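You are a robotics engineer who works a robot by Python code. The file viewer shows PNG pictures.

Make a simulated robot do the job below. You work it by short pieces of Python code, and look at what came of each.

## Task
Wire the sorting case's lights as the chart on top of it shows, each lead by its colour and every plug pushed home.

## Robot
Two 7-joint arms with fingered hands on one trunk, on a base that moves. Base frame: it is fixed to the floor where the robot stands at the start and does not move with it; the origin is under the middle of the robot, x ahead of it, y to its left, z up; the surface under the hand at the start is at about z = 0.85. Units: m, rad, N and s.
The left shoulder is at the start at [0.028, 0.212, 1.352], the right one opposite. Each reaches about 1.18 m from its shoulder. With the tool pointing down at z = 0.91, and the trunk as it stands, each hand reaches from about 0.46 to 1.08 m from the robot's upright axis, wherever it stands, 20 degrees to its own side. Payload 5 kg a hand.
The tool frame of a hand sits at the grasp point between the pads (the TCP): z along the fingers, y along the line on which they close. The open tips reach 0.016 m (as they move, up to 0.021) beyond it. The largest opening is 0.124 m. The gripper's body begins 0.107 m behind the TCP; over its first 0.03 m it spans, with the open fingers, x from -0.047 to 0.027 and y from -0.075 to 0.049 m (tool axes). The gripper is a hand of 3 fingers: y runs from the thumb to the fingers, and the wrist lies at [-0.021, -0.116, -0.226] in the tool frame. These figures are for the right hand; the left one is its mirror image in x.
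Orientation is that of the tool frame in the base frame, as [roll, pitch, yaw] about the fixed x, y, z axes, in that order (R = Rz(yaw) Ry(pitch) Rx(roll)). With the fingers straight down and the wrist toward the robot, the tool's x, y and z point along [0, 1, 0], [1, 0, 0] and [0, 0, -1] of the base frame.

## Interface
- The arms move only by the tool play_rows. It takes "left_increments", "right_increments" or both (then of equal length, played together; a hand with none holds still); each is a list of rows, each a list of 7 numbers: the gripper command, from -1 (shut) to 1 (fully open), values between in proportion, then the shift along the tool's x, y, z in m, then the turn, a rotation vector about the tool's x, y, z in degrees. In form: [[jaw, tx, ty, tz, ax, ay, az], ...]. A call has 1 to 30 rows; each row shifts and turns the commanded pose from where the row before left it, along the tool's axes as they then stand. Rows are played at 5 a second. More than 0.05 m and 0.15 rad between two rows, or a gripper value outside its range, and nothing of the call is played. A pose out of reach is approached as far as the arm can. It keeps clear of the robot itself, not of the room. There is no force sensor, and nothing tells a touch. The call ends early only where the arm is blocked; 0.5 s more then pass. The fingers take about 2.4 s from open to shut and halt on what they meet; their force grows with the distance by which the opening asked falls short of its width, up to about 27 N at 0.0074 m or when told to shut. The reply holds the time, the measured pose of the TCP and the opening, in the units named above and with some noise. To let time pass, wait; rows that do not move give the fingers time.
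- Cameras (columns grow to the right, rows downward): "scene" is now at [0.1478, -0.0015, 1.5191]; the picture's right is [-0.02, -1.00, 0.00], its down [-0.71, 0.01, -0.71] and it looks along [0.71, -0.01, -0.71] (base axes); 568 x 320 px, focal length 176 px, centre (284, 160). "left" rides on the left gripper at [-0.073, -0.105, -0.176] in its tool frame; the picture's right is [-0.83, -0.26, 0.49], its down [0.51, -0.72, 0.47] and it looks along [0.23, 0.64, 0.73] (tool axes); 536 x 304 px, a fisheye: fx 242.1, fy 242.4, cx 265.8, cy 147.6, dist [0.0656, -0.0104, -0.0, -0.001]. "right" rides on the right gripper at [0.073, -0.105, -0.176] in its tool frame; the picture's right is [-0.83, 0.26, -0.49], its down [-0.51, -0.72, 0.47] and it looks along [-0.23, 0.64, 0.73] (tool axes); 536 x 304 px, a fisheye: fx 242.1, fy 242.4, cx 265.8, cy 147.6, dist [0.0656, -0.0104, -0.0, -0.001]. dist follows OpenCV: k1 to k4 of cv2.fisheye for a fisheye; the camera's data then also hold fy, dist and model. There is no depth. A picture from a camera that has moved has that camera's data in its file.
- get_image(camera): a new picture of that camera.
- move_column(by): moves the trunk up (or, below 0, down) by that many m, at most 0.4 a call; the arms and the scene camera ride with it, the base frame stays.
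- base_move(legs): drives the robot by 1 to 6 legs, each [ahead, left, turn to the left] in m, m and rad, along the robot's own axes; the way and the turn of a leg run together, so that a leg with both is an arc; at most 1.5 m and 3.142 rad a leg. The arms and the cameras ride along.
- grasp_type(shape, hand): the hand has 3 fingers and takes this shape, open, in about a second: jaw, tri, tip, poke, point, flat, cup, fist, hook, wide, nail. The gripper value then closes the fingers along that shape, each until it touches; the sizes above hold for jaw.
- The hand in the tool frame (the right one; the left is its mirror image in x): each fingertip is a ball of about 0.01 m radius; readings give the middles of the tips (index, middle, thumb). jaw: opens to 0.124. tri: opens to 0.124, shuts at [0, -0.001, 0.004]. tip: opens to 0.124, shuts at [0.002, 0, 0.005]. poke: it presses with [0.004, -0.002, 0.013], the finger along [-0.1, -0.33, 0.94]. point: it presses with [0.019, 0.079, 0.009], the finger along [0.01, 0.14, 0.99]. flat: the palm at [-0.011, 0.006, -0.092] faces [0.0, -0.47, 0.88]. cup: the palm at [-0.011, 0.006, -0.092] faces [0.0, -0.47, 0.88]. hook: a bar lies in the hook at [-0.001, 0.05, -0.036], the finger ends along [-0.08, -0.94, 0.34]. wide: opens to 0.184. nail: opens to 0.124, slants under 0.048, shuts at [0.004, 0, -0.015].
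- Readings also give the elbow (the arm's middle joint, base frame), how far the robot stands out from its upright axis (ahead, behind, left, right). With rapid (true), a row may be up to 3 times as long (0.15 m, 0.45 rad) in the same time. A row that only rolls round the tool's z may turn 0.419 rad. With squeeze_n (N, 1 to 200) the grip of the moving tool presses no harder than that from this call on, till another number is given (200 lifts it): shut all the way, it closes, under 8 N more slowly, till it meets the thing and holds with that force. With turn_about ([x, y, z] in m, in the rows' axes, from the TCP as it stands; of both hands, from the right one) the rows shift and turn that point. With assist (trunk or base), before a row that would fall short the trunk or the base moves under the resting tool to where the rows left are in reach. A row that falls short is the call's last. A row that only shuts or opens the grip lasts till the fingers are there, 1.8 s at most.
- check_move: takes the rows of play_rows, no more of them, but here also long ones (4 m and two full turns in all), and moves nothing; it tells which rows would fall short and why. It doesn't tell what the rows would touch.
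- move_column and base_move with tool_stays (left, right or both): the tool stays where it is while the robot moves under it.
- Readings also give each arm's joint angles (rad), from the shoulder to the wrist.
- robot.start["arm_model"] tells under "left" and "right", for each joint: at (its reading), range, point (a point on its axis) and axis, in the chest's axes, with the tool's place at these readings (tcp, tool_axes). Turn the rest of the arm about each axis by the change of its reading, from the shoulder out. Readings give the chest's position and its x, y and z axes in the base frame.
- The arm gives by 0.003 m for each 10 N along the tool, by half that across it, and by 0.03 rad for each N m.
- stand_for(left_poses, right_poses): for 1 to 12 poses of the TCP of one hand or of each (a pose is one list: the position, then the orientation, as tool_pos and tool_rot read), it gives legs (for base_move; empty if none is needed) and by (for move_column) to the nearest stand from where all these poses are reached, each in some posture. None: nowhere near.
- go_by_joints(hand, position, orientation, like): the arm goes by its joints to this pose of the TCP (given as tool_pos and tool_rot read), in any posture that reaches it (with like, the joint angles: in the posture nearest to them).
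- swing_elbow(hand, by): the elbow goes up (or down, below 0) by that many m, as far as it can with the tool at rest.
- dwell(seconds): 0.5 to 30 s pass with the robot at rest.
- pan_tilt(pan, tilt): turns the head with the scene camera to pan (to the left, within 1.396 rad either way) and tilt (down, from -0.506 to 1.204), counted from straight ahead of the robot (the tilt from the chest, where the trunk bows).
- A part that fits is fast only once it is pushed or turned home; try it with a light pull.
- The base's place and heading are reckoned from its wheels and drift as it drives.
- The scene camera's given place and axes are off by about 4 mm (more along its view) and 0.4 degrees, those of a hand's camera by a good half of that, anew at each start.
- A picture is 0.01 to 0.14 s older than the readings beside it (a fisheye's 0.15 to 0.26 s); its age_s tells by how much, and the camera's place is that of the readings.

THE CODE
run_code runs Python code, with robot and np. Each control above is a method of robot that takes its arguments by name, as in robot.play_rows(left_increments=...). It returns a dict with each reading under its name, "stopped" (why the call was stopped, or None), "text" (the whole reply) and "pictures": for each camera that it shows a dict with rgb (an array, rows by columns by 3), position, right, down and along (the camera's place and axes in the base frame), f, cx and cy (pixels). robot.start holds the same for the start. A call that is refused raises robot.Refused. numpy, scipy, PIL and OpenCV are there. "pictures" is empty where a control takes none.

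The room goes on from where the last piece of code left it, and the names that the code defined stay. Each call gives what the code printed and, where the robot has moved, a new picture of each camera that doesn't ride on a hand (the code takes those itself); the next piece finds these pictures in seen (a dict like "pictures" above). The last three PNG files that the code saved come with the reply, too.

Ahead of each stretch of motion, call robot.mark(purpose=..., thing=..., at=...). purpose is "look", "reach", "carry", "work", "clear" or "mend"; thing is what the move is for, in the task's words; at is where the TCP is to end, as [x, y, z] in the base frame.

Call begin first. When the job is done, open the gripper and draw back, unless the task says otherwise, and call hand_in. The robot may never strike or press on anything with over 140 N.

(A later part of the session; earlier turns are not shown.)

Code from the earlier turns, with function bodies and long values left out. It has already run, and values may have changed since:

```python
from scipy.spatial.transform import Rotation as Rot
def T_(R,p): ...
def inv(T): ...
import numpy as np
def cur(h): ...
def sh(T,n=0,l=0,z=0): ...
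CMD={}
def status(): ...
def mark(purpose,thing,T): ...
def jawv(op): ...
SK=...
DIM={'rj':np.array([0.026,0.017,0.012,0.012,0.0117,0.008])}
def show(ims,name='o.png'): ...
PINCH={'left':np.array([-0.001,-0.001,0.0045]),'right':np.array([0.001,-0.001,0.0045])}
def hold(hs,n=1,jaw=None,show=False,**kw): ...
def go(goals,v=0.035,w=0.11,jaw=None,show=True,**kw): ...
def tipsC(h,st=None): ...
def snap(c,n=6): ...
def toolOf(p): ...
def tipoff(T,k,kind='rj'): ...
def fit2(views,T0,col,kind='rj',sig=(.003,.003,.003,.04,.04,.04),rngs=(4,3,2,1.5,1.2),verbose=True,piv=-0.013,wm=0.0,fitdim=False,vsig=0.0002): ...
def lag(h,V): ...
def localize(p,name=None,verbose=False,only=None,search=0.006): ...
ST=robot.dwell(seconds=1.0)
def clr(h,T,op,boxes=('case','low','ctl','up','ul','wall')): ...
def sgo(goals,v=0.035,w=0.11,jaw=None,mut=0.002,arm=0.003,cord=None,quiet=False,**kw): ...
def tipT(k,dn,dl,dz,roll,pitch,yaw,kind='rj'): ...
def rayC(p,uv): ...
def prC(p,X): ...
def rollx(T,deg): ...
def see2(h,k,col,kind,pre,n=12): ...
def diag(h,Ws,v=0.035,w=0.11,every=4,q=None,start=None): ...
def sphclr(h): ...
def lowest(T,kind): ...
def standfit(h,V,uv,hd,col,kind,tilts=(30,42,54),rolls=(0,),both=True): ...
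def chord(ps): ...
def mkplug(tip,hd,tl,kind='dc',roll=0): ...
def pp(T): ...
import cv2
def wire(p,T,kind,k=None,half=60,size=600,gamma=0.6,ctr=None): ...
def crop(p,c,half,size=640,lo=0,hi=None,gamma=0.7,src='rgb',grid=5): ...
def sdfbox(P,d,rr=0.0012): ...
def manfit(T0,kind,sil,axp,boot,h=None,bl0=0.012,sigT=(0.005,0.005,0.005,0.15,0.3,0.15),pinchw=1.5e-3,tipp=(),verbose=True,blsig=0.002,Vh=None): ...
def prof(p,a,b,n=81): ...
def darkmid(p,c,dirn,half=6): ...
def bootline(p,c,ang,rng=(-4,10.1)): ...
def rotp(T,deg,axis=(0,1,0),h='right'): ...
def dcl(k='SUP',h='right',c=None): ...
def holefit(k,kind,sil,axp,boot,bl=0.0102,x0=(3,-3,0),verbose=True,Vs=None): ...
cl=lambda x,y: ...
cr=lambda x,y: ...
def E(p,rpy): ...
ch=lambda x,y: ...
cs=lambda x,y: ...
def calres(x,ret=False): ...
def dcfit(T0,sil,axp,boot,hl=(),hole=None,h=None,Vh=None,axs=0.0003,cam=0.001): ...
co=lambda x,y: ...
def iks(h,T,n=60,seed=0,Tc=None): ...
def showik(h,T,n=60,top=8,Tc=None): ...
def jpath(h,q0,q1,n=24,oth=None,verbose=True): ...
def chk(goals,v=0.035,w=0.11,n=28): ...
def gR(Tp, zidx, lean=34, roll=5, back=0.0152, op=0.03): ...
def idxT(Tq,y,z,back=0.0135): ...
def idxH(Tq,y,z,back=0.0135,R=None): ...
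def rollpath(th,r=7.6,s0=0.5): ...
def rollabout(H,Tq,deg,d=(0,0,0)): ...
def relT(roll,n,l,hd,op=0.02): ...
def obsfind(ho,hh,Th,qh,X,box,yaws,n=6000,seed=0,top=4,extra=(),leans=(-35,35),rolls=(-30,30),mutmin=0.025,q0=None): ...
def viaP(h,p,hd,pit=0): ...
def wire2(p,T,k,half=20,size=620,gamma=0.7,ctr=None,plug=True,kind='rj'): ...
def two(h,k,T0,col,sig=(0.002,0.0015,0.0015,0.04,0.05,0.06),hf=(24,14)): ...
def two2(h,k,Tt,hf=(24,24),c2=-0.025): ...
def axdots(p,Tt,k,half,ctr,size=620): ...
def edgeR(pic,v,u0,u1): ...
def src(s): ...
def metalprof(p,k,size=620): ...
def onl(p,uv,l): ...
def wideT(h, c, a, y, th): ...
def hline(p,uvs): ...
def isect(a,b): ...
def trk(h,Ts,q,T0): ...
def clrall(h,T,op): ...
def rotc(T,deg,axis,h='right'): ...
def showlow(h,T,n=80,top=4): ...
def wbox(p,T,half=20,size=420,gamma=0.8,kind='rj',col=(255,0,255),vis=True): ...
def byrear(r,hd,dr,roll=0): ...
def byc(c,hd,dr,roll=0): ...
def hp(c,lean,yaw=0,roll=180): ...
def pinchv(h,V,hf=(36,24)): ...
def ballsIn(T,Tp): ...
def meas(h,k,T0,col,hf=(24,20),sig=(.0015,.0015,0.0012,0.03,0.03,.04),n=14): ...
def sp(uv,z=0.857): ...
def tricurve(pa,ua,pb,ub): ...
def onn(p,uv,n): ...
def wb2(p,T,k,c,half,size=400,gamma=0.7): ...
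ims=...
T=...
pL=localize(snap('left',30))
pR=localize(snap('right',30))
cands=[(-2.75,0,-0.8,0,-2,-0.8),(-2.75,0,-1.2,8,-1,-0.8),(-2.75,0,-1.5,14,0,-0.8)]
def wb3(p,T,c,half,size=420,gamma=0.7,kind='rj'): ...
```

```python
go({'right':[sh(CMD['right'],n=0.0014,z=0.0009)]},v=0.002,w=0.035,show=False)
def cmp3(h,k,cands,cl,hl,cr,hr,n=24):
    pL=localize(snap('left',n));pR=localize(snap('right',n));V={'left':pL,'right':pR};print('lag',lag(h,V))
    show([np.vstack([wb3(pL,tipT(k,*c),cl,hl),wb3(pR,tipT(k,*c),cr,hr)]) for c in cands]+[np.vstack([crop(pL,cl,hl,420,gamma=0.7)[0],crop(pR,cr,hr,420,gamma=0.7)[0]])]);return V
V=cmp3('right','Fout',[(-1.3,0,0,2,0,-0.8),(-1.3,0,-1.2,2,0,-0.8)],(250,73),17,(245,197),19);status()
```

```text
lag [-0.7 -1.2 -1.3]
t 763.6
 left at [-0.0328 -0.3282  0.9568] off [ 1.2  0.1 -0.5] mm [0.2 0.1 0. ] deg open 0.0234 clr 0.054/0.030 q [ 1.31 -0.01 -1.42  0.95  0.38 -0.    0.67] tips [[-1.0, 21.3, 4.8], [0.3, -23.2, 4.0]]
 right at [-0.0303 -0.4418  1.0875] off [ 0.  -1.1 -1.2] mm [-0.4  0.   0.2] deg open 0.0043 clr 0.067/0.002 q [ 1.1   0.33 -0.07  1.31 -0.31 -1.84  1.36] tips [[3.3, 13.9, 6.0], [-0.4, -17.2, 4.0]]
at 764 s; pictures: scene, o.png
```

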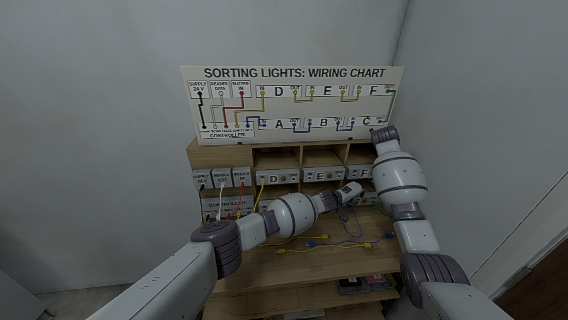

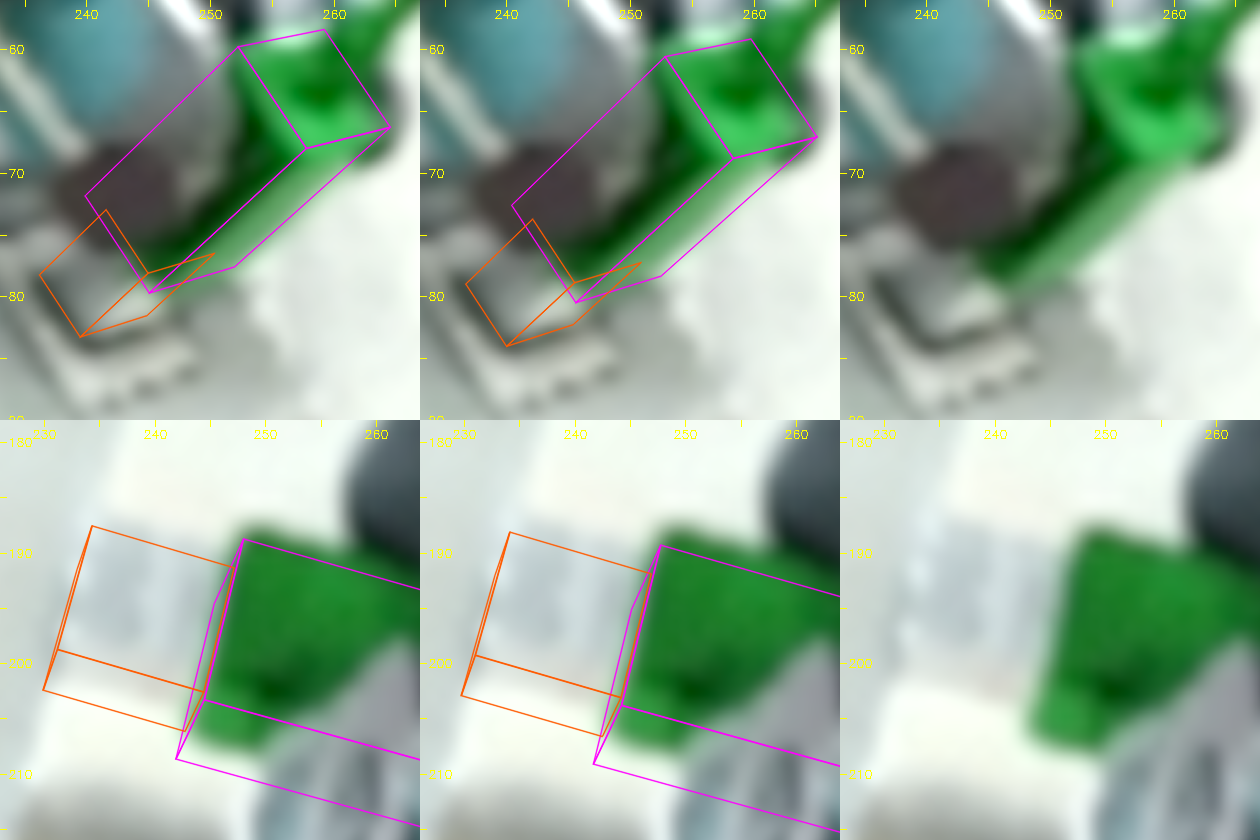

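```python
H0=sh(CMD['right'],l=0.0011,z=-0.0001,n=0.0003);H=sh(H0,n=0.0045,z=-0.0004)
mark('work','the green lead',sh(H,n=0.009))
go({'right':[H0,H]},v=0.002,w=0.035,show=False)
V=cmp3('right','Fout',[(3,0,0,1,0,-0.5),(0,0,0,1,0,-0.5)],(248,75),17,(245,197),19);status()
```

```text
lag [-2.5 -0.7 -1.1]
t 765.2
 left at [-0.0334 -0.3284  0.9568] off [ 0.6 -0.  -0.5] mm [ 0.3 -0.1  0.2] deg open 0.0234 clr 0.053/0.031 q [ 1.31 -0.01 -1.42  0.95  0.38 -0.    0.67] tips [[-1.0, 21.3, 4.8], [0.3, -23.2, 4.0]]
 right at [-0.0266 -0.4393  1.0872] off [-1.2  0.2 -1. ] mm [-0.4 -0.1  0.3] deg open 0.0043 clr 0.064/-0.001 q [ 1.1   0.32 -0.08  1.3  -0.31 -1.83  1.36] tips [[2.4, 14.5, 6.1], [-1.3, -15.6, 4.3]]
at 765 s; pictures: scene, o.png
```

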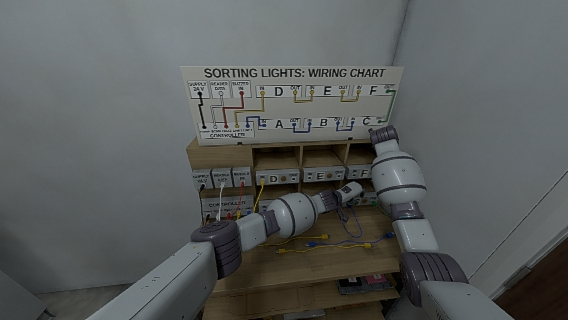

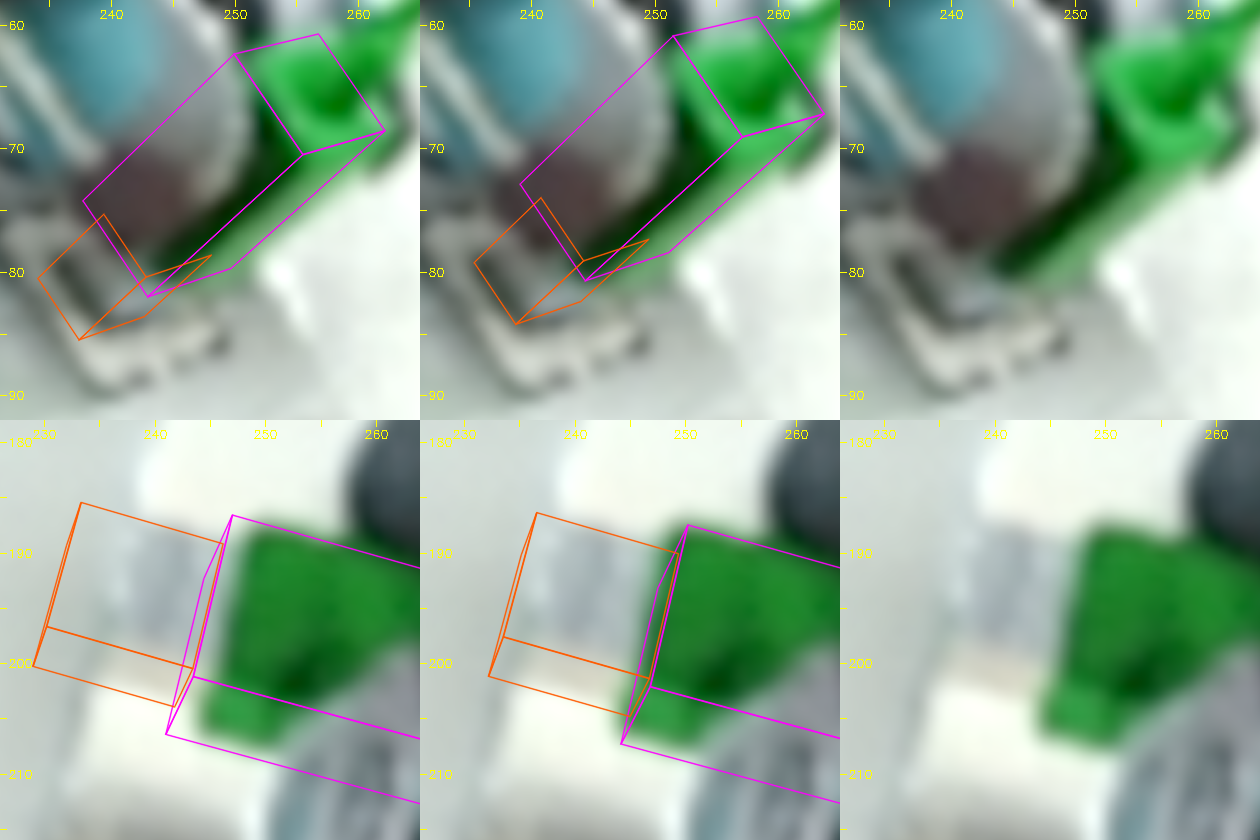

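```python
go({'right':[sh(CMD['right'],l=-0.0014,n=0.0005)]},v=0.001,w=0.035,show=False)
V=cmp3('right','Fout',[(3,0,0,1,0,-0.5),(1,0,0,1,0,-0.5)],(248,75),17,(245,197),19);status()
```

```text
lag [-2.  -0.2 -1.3]
t 766.1
 left at [-0.0334 -0.3283  0.9571] off [ 0.6  0.1 -0.2] mm [ 0.3 -0.1  0.2] deg open 0.0234 clr 0.054/0.031 q [ 1.31 -0.01 -1.42  0.95  0.38 -0.    0.67] tips [[-1.0, 21.3, 4.8], [0.3, -23.2, 4.0]]
 right at [-0.0253 -0.4407  1.0864] off [-0.3  0.3 -1.8] mm [-0.4 -0.1  0.3] deg open 0.0035 clr 0.063/-0.002 q [ 1.11  0.32 -0.08  1.29 -0.31 -1.83  1.36] tips [[2.2, 14.4, 6.1], [-2.3, -15.8, 4.4]]
at 766 s; pictures: scene, o.png
```

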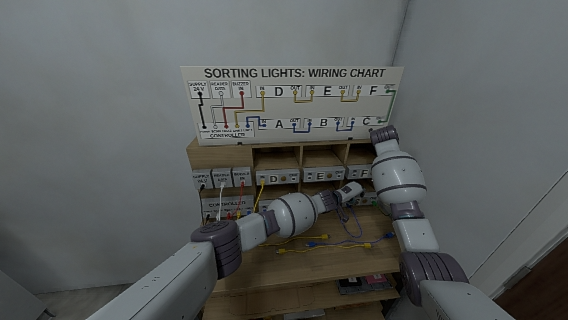

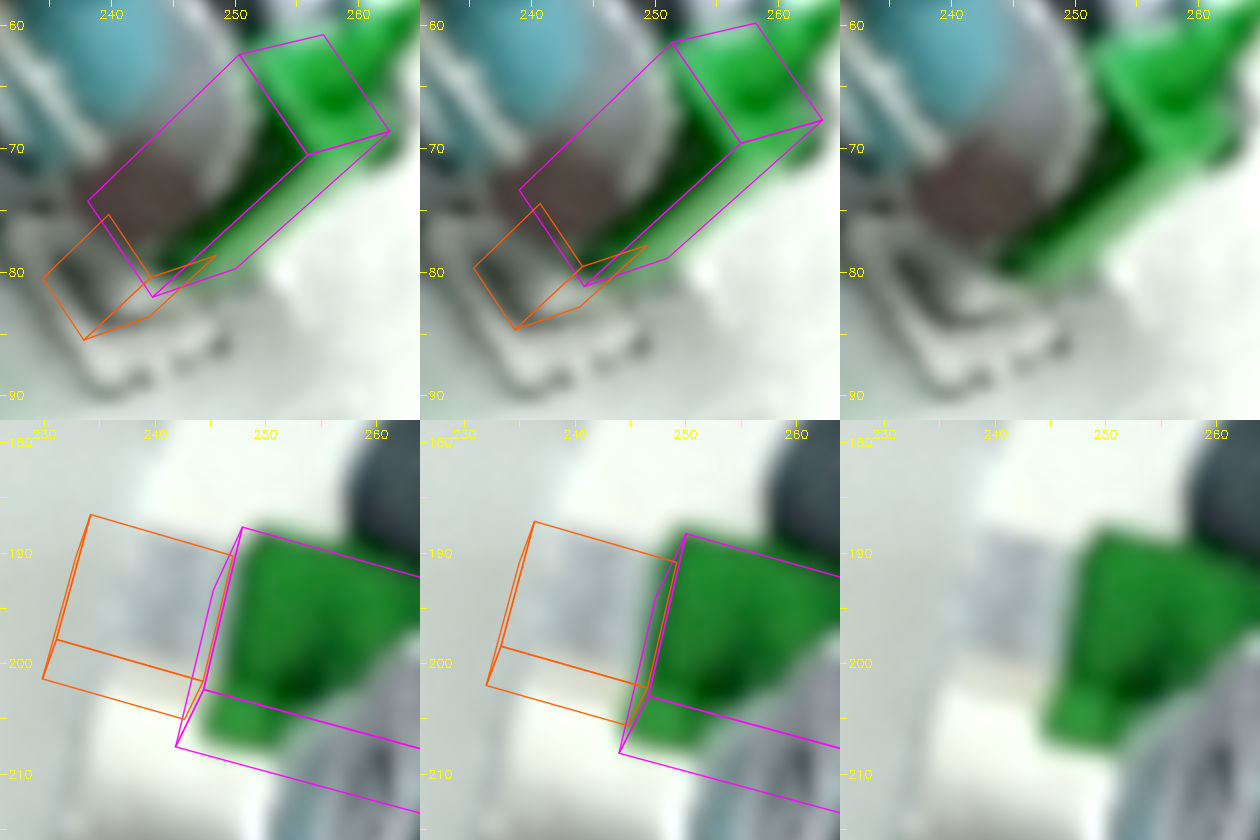

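```python
Gt=np.array([[0.957,-0.093,0.276,0.015],[-0.094,-0.996,-0.011,-0.003],[0.275,-0.015,-0.961,0.013],[0,0,0,1]]);print(pp(toolOf(V['right'])@Gt))
def rotS(T,k,axis,deg,n=0.0):
    c=np.array([n,*SK[k]]);R=Rot.from_rotvec(np.array(axis,float)*np.radians(deg)).as_matrix();return T_(R@T[:3,:3],c+R@(T[:3,3]-c))
go({'right':[rotS(CMD['right'],'Fout',(1,0,0),-4)]},v=0.001,w=0.025,show=False)
V=cmp3('right','Fout',[(4,0,0,0,0,0),(2,0,0,0,0,0)],(248,75),17,(245,197),19);status()
```

```text
(array([-0.009, -0.44 ,  1.078]), array([ 1.,  1., -1.]))
lag [-1.2 -1.  -1.8]
t 767.4
 left at [-0.0332 -0.3283  0.9572] off [ 0.8  0.1 -0.1] mm [ 0.3 -0.1  0.2] deg open 0.0234 clr 0.054/0.030 q [ 1.31 -0.01 -1.42  0.96  0.37 -0.01  0.67] tips [[-1.0, 21.3, 4.8], [0.3, -23.2, 4.0]]
 right at [-0.0248 -0.4412  1.0869] off [ 0.1 -1.  -1.4] mm [-0.2 -0.2  0.1] deg open 0.0035 clr 0.063/-0.002 q [ 1.09  0.34 -0.13  1.31 -0.33 -1.82  1.38] tips [[2.2, 14.4, 6.1], [-0.7, -15.6, 4.0]]
at 767 s; pictures: scene, o.png
```

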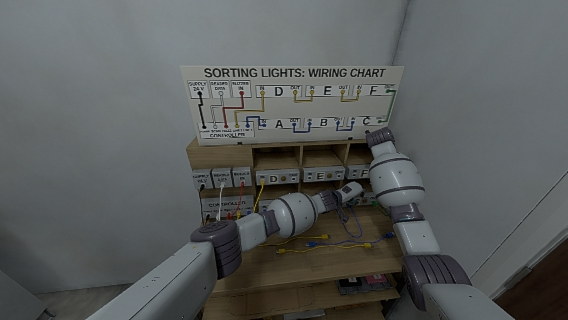

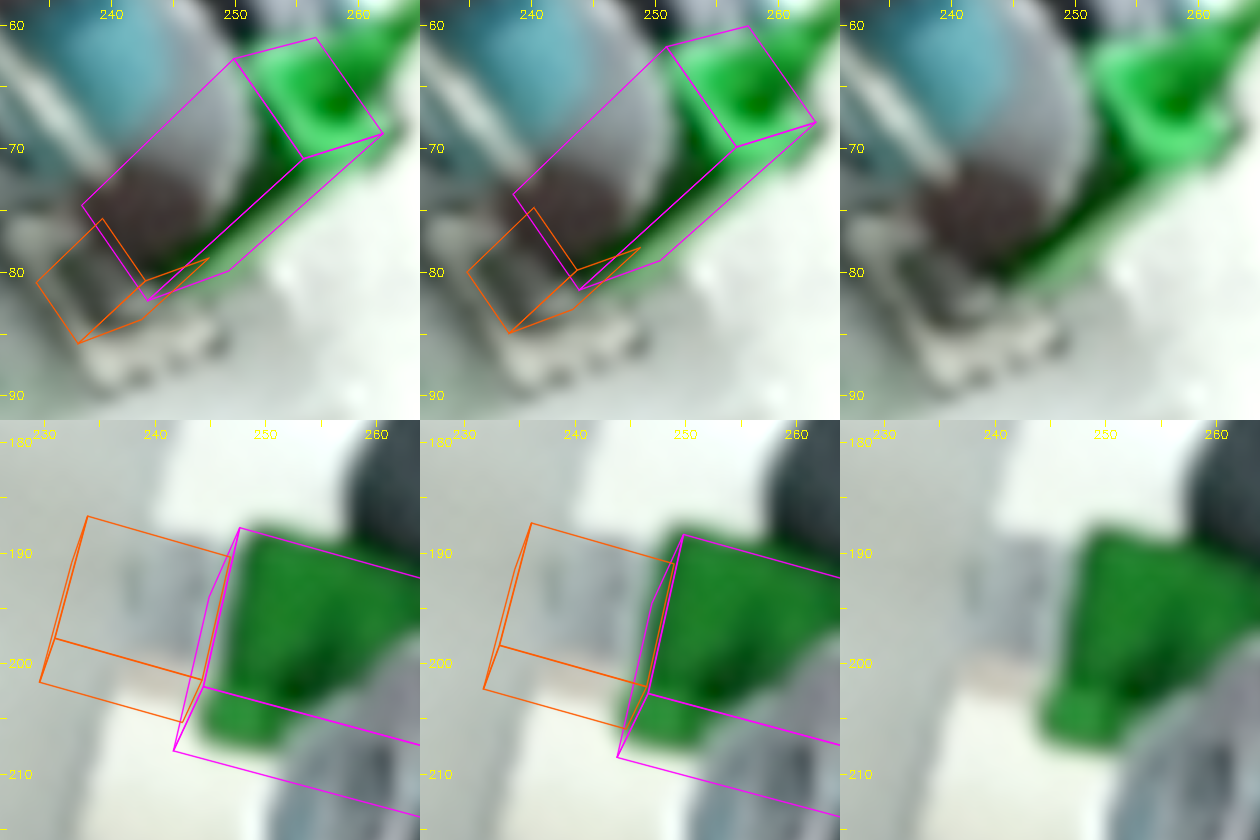

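```python
go({'right':[sh(CMD['right'],n=0.0038)]},v=0.0015,w=0.025,show=False)
V=cmp3('right','Fout',[(6.5,0,0,0,0,0),(4.5,0,0,0,0,0)],(247,76),17,(245,197),19);status()
```

```text
lag [-2.4 -0.6 -0.7]
t 768.5
 left at [-0.035  -0.3291  0.9572] off [-1.  -0.7 -0.1] mm [ 0.3 -0.1  0.2] deg open 0.0234 clr 0.054/0.030 q [ 1.31 -0.01 -1.42  0.96  0.37 -0.01  0.67] tips [[-1.0, 21.3, 4.8], [0.3, -23.2, 4.0]]
 right at [-0.0226 -0.4403  1.088 ] off [-1.4 -0.1 -0.3] mm [-0.  -0.1  0.2] deg open 0.0036 clr 0.060/-0.005 q [ 1.1   0.34 -0.13  1.3  -0.34 -1.82  1.38] tips [[2.2, 14.4, 6.1], [-0.7, -15.6, 4.0]]
at 769 s; pictures: scene, o.png
```

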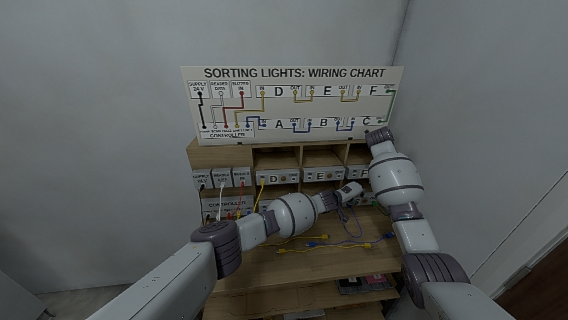

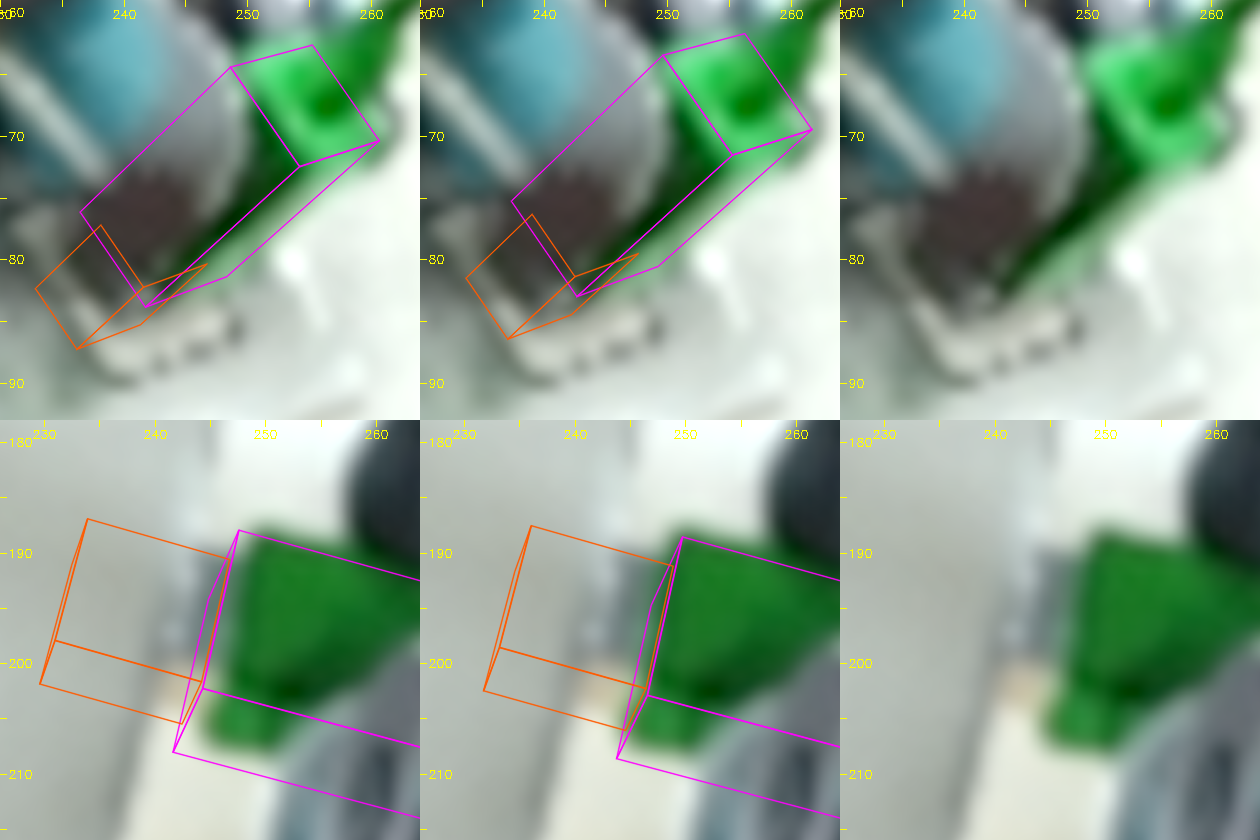

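```python
go({'right':[sh(CMD['right'],n=0.0024,z=-0.0004)]},v=0.0015,w=0.025,show=False)
V=cmp3('right','Fout',[(8.5,0,0,0,0,0),(7,0,0,0,0,0)],(247,76),17,(245,197),19);status();print(tipsC('right').round(4))
Tpl=tipT('Fout',7.5,0,0,0,0,0)
def midT(Tpl,th,back=0.0155,yaw=-5.5,roll=-3,up=0.0):
    c=(Tpl@np.array([-back,0,up,1]))[:3];T=wideT('right',c,Tpl[:3,0],-Tpl[:3,1],th);return rotp(rotp(T,roll,Tpl[:3,0]),yaw,(0,0,1))
Tm=midT(Tpl,30);print(pp(Tm),ballsIn(Tm,Tpl),ballsIn(cur('right'),Tpl),np.round(clr('right',Tm,0.024),4),np.round(clr('right',CMD['right'],0.024,boxes=('up','wall')),4))
```

```text
lag [-3.8 -1.  -0.7]
t 769.5
 left at [-0.0353 -0.3291  0.9576] off [-1.3 -0.7  0.3] mm [ 0.1 -0.1  0.1] deg open 0.0234 clr 0.056/0.031 q [ 1.31 -0.01 -1.42  0.96  0.37 -0.01  0.67] tips [[-1.0, 21.3, 4.8], [0.3, -23.2, 4.0]]
 right at [-0.0214 -0.4409  1.0872] off [-2.6 -0.7 -0.7] mm [-0.2 -0.1  0.1] deg open 0.0036 clr 0.060/-0.006 q [ 1.11  0.34 -0.13  1.29 -0.34 -1.81  1.38] tips [[2.2, 14.4, 6.1], [-2.1, -15.3, 3.4]]
[[-0.0193 -0.4558  1.0824]
 [-0.0209 -0.4257  1.0828]]
(array([-0.023, -0.44 ,  1.081]), array([177., -30.,  -4.])) (array([-15. , -16.6,   1.3]), array([-16. ,  16.6,  -0.3])) (array([-14.3, -17. ,   6.4]), array([-14.7,  16.3,   6.5])) [0.0085 4.     0.214 ] [0.0049 4.     0.2214]
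at 769 s; pictures: scene, o.png
```

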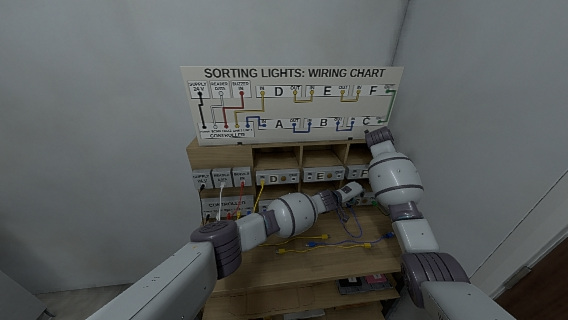

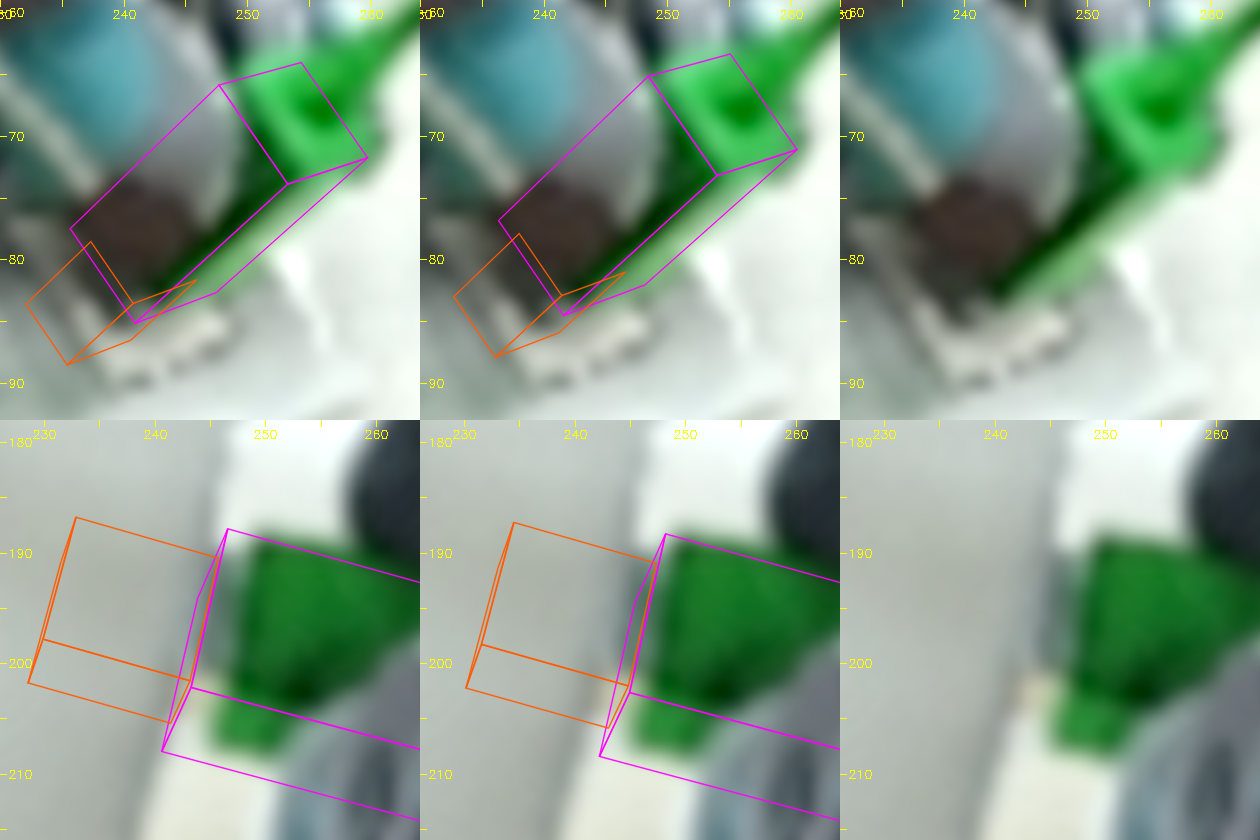

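```python
mark('mend','the green lead',Tm)
go({'right':[sh(CMD['right'],n=-0.0022)]},v=0.003,show=False)
hold(['right'],1,jaw={'right':jawv(0.025)})
V=cmp3('right','Fout',[(6.5,0,0,0,0,0),(6.5,0,0.3,0,-5,0)],(247,76),17,(250,197),22);status()
```

```text
lag [ 0.1 -1.2 -3.5]
t 771.5
 left at [-0.0359 -0.3293  0.9554] off [-1.9 -0.9 -1.9] mm [0.3 0.  0. ] deg open 0.0234 clr 0.055/0.030 q [ 1.31 -0.01 -1.42  0.96  0.37 -0.01  0.67] tips [[-1.0, 21.3, 4.8], [0.3, -23.2, 4.0]]
 right at [-0.0196 -0.441   1.0836] off [ 1.4 -0.8 -4.3] mm [-0.2 -0.1  0.1] deg open 0.0255 clr 0.060/-0.006 q [ 1.1   0.34 -0.13  1.29 -0.34 -1.81  1.38] tips [[1.1, 23.3, 4.8], [-0.1, -24.0, 3.5]]
at 772 s; pictures: scene, o.png
```

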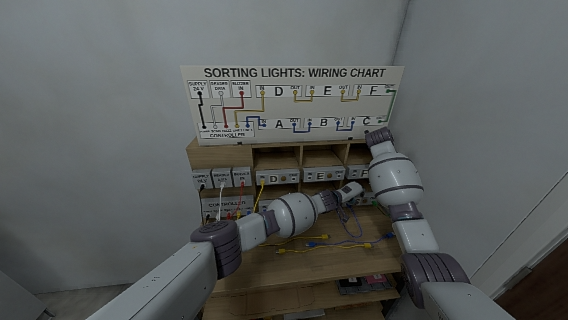

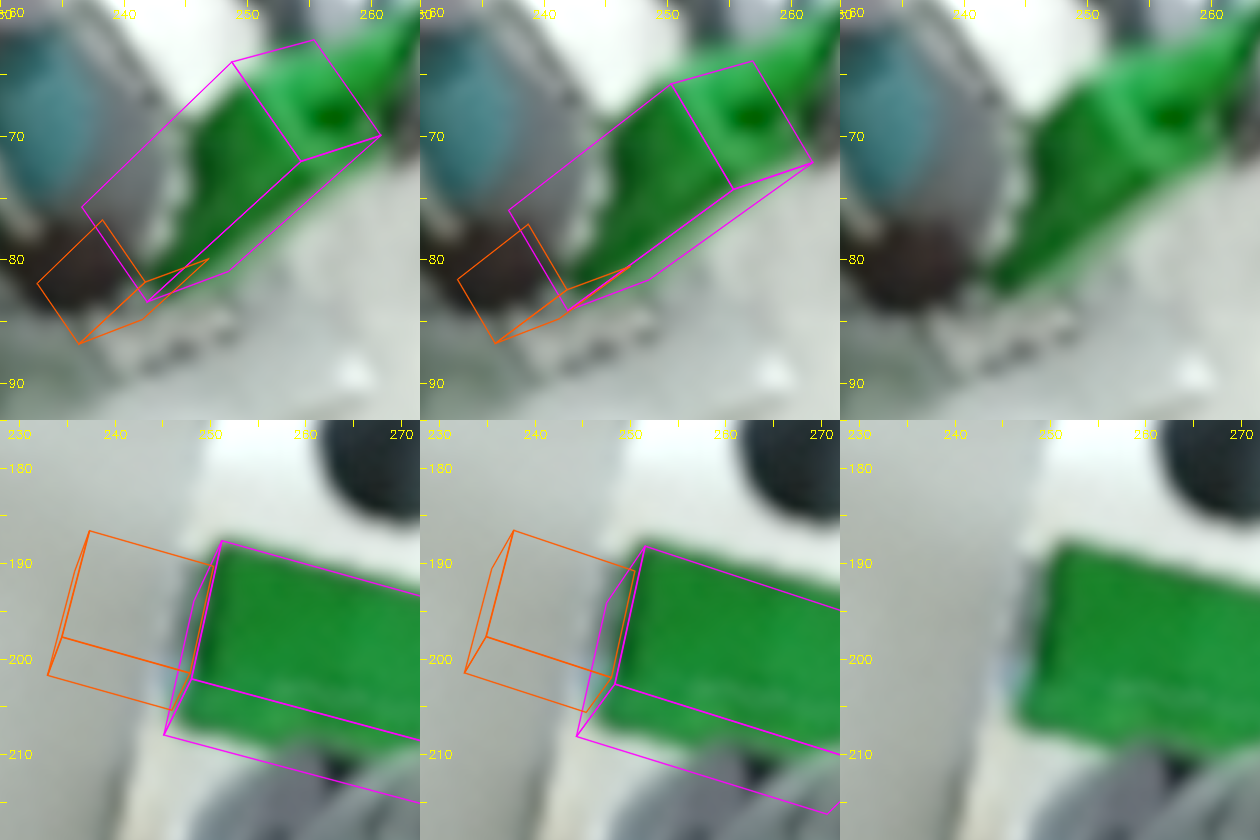

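```python
Tpl=tipT('Fout',6.5,0,0.2,0,-2,1.0)
Tm=midT(Tpl,28,back=0.0158,yaw=-5.5,roll=-1.5,up=0.0)
H=sh(Tm,z=0.002,l=0.0005)
mark('reach','the green lead',H)
sgo({'right':[H]},v=0.004,w=0.06,arm=0.0) if False else go({'right':[H]},v=0.004,w=0.06,show=False)
V=cmp3('right','Fout',[(6.5,0,0.2,0,-2,1.0)],(247,76),20,(255,197),26);status();print(ballsIn(cur('right'),Tpl),ballsIn(toolOf(V['right']),Tpl))
```

```text
lag [ 0.7 -0.6 -1.5]
t 773.2
 left at [-0.0359 -0.3294  0.9557] off [-1.9 -1.  -1.6] mm [ 0.1 -0.   0.2] deg open 0.0234 clr 0.055/0.031 q [ 1.31 -0.01 -1.42  0.96  0.38 -0.01  0.67] tips [[-1.0, 21.3, 4.8], [0.3, -23.2, 4.0]]
 right at [-0.0228 -0.4402  1.0798] off [ 1.6  0.4 -1.9] mm [-0.3  0.   0. ] deg open 0.0238 clr 0.113/0.009 q [ 0.95  0.34 -0.05  1.49 -0.31 -1.63  1.49] tips [[1.4, 21.5, 5.3], [-0.1, -24.0, 3.5]]
(array([-13.7, -15.8,   0.9]), array([-14.5,  17.4,   0.1])) (array([-14.6, -16.8,   1.4]), array([-15.4,  16.5,   0.6]))
at 773 s; pictures: scene, o.png
```

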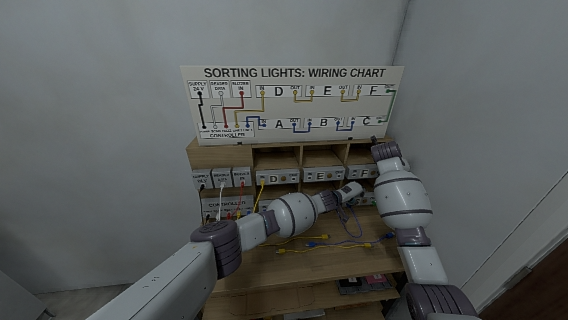

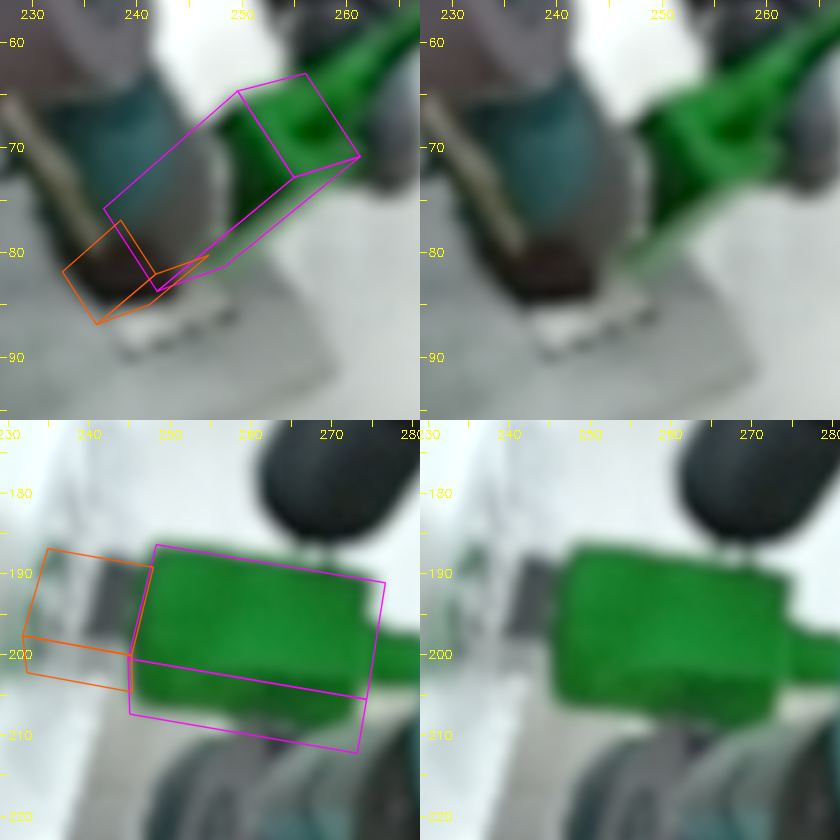

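```python
hold(['right'],1,jaw={'right':-1},squeeze_n=22);hold(['right'],1,jaw={'right':-1});status()
mark('work','the green lead',sh(CMD['right'],n=0.006))
assert ST['right_opening']<0.016 if 'right_opening' in ST else True
go({'right':[sh(CMD['right'],n=0.005,z=-0.0008),sh(CMD['right'],n=0.0105,z=-0.002,l=0.0003)]},v=0.0025,w=0.025,show=False,squeeze_n=200)
V=cmp3('right','Fout',[(11.5,0,0,0,0,0)],(246,77),20,(252,197),26);status()
```

```text
t 775.3
 left at [-0.0336 -0.3273  0.9573] off [0.4 1.  0. ] mm [0.3 0.  0. ] deg open 0.0234 clr 0.054/0.031 q [ 1.31 -0.01 -1.42  0.95  0.38 -0.01  0.67] tips [[-1.0, 21.3, 4.8], [0.3, -23.2, 4.0]]
 right at [-0.0227 -0.44    1.0795] off [ 1.8  0.6 -2.2] mm [-0.3 -0.1  0.2] deg open 0.0101 clr 0.113/0.009 q [ 0.95  0.34 -0.05  1.49 -0.31 -1.63  1.49] tips [[2.9, 14.2, 4.7], [-0.8, -15.8, 2.3]]
lag [-7.6 -1.3  0.6]
t 777.0
 left at [-0.0366 -0.3291  0.9579] off [-2.6 -0.8  0.6] mm [ 0.  -0.1  0.2] deg open 0.0234 clr 0.056/0.032 q [ 1.31 -0.01 -1.42  0.95  0.38 -0.01  0.67] tips [[-1.0, 21.3, 4.8], [0.3, -23.2, 4.0]]
 right at [-0.0202 -0.4415  1.08  ] off [-6.3 -1.2  0.3] mm [-0.3 -0.2  0.3] deg open 0.0095 clr 0.111/0.007 q [ 0.96  0.33 -0.05  1.46 -0.32 -1.63  1.5 ] tips [[2.9, 14.2, 4.7], [-2.6, -14.4, 2.6]]
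at 777 s; pictures: scene, o.png
```

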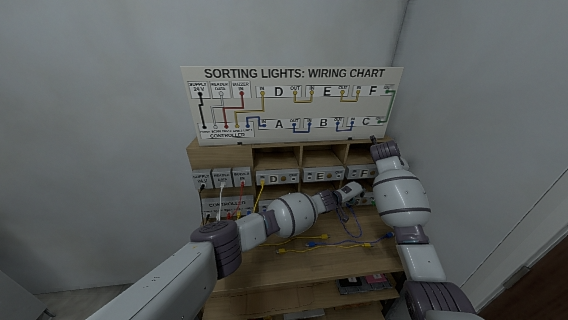

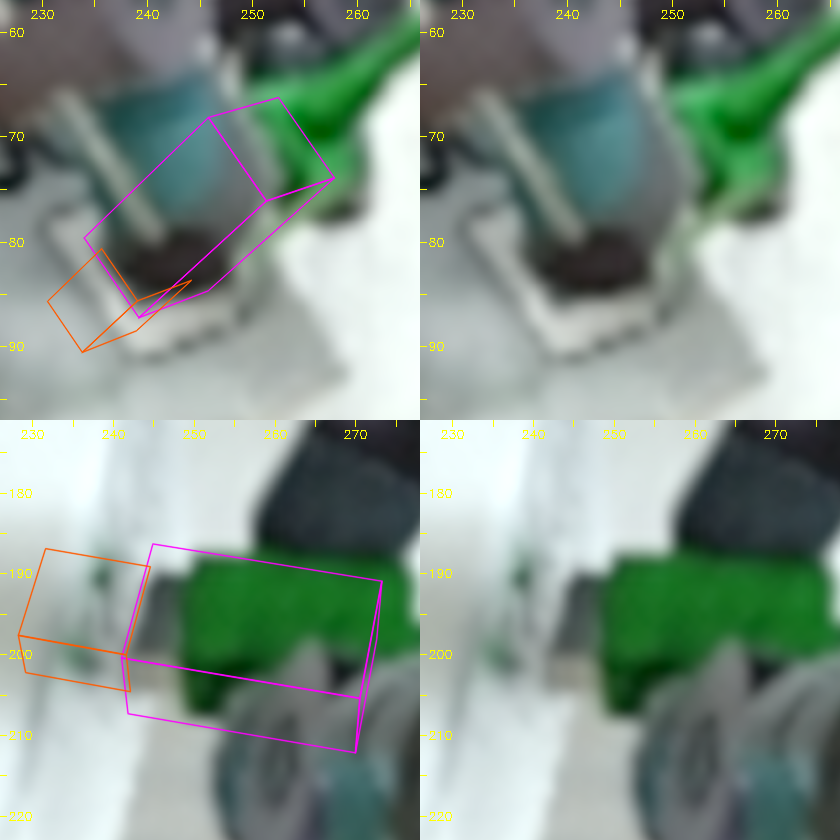

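```python
go({'right':[sh(CMD['right'],n=-0.003,l=0.0015),sh(CMD['right'],n=-0.003,l=0.0034,z=-0.0008)]},v=0.002,w=0.025,show=False)
V=cmp3('right','Fout',[(7,0,0,0,0,0)],(246,77),20,(255,197),26);status()
```

```text
lag [-5.6 -4.4  0.7]
t 778.2
 left at [-0.0357 -0.3284  0.9588] off [-1.7 -0.1  1.5] mm [0.2 0.  0.1] deg open 0.0234 clr 0.055/0.031 q [ 1.31 -0.01 -1.42  0.95  0.38 -0.01  0.67] tips [[-1.0, 21.3, 4.8], [0.3, -23.2, 4.0]]
 right at [-0.022  -0.4407  1.0792] off [-5.  -3.8  0.3] mm [-0.5 -0.1  0.6] deg open 0.0095 clr 0.112/0.007 q [ 0.96  0.33 -0.05  1.47 -0.32 -1.63  1.5 ] tips [[2.9, 14.2, 4.7], [-2.9, -15.3, 0.9]]
at 778 s; pictures: scene, o.png
```

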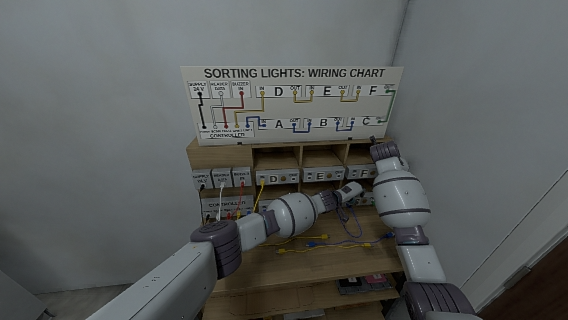

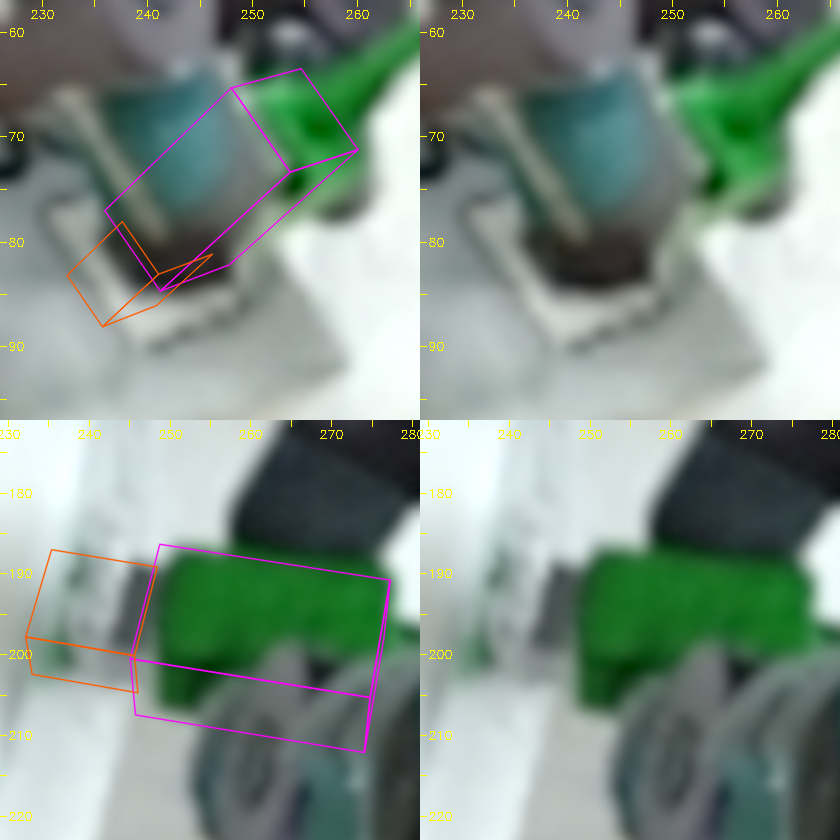

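```python
H=rotp(sh(CMD['right'],n=-0.0035,l=-0.0012),-6,(0,0,1))
go({'right':[H]},v=0.002,w=0.03,show=False)
V=cmp3('right','Fout',[(6.5,0,0,0,0,0)],(246,77),20,(255,197),26);status()
```

```text
lag [-2.2 -1.9  0.5]
t 779.5
 left at [-0.034  -0.3272  0.957 ] off [-0.   1.2 -0.3] mm [ 0.2 -0.1  0. ] deg open 0.0234 clr 0.054/0.030 q [ 1.31 -0.01 -1.42  0.95  0.38 -0.01  0.67] tips [[-1.0, 21.3, 4.8], [0.3, -23.2, 4.0]]
 right at [-0.0211 -0.4402  1.0793] off [-0.6 -2.5  0.4] mm [-0.  -0.  -0.1] deg open 0.0095 clr 0.099/0.015 q [ 0.97  0.31 -0.06  1.45 -0.39 -1.67  1.57] tips [[2.9, 14.2, 4.7], [-2.9, -15.3, 0.9]]
at 779 s; pictures: scene, o.png
```

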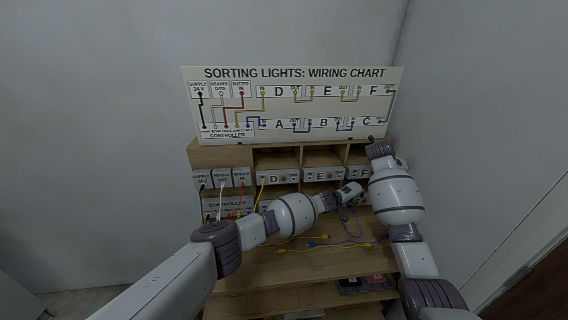

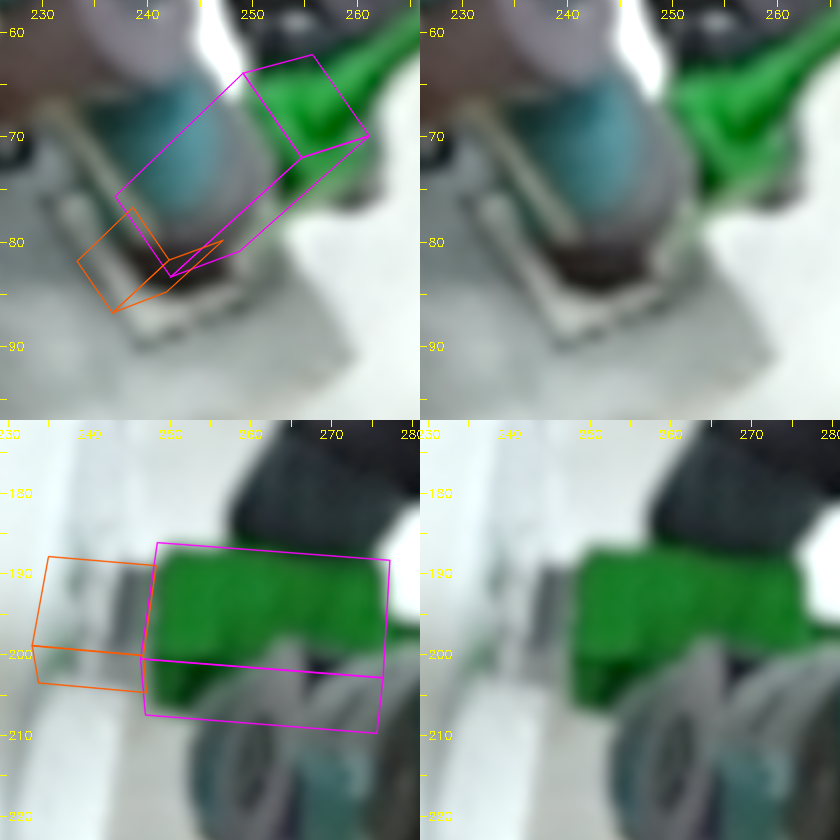

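```python
def inS(k,dn,roll,pitch,yaw):
    T=tipT(k,dn,0,0,0,0,0);c=np.array([dn*0.5e-3,*SK[k]]);R=Rot.from_euler('xyz',[roll,pitch,yaw],degrees=True).as_matrix();return T_(R,c+R@(T[:3,3]-c))
pL=localize(snap('left',30),verbose=True);pR=localize(snap('right',30),verbose=True)
T=fit2([pR,pL],inS('Fout',6.2,0,-3,2),'green','rj',sig=(.001,.001,0.001,0.04,0.06,.06),rngs=(3,2.5,2,1.5),wm=0.6);print(tipoff(T,'Fout','rj'))
show([np.vstack([wb3(pL,Tt,(249,75),18),wb3(pR,Tt,(256,197),24)]) for Tt in (T,inS('Fout',6.2,0,-5,3),inS('Fout',6.2,5,-2,3))])
```

```text
left Co | dropped  [ 0.9 -0.1 -0.1  0.   0.2 -0. ] e 0.6
right  | dropped  [0. 0. 0. 0. 0. 0.] e 0.0
plug [-0.0063 -0.4406  1.076 ] rpy [ 0.4 -2.  -1.2] d [-0.5  0.3 -0.4] sd [0.3 0.4 0.3] [2.1 1.1 1.1] n [38, 18] mad px 0.10 
[ 5.73 -0.97 -0.7 ]
at 779 s; pictures: o.png
```

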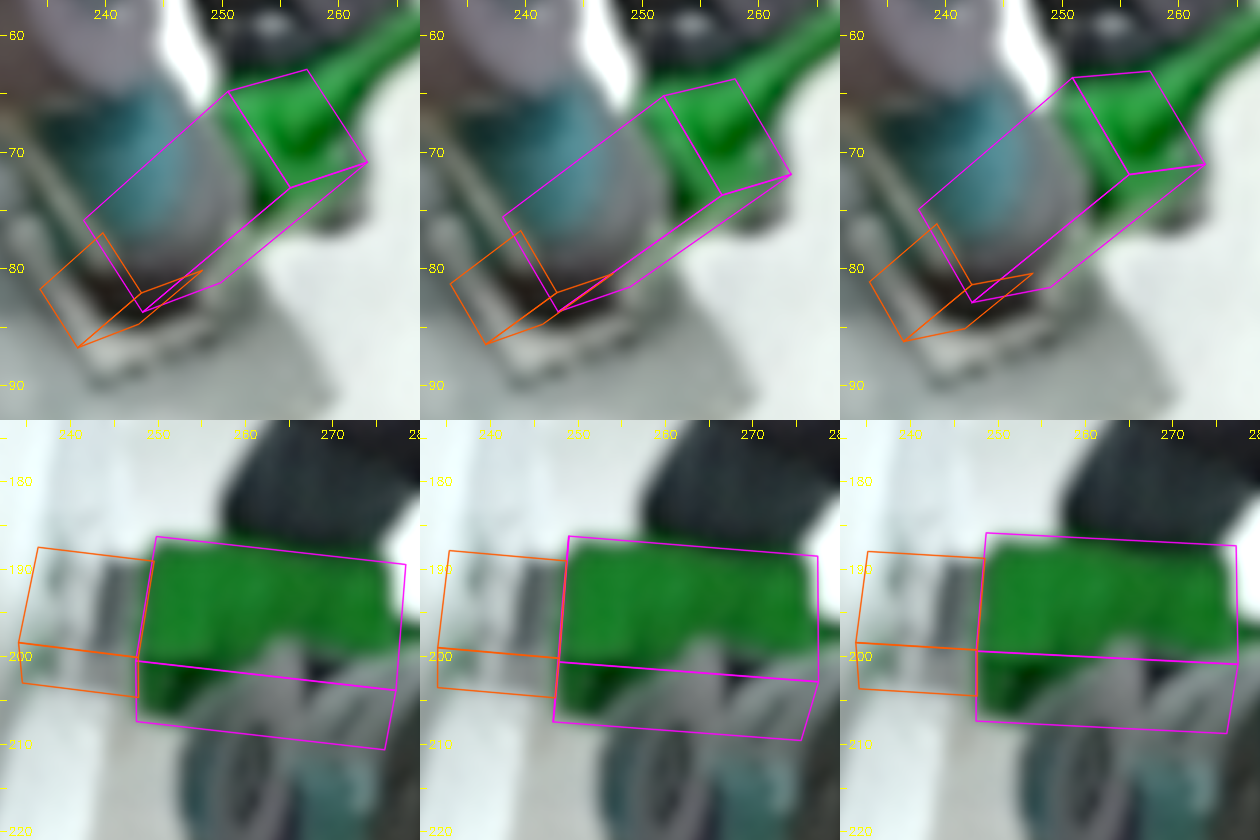

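```python
H=rotp(sh(CMD['right'],n=0.0075,l=0.0008,z=0.0007),-1.5,(0,0,1))
go({'right':[sh(CMD['right'],n=0.001,z=0.0009),H]},v=0.0025,w=0.03,show=False,squeeze_n=200)
V=cmp3('right','Fout',[(9,0,0,0,0,0)],(246,77),20,(255,197),26);status()
```

```text
lag [-5.3 -3.2  0.6]
t 780.9
 left at [-0.036  -0.329   0.9574] off [-2.  -0.6  0.1] mm [0.2 0.1 0.1] deg open 0.0234 clr 0.055/0.030 q [ 1.31 -0.01 -1.42  0.95  0.38 -0.    0.67] tips [[-1.0, 21.3, 4.8], [0.3, -23.2, 4.0]]
 right at [-0.0173 -0.4398  1.0806] off [-4.3 -3.   1. ] mm [-0.   0.3  0.2] deg open 0.0094 clr 0.092/0.015 q [ 0.99  0.3  -0.08  1.42 -0.4  -1.68  1.6 ] tips [[2.9, 14.2, 4.7], [-4.0, -13.0, 2.0]]
at 781 s; pictures: scene, o.png
```

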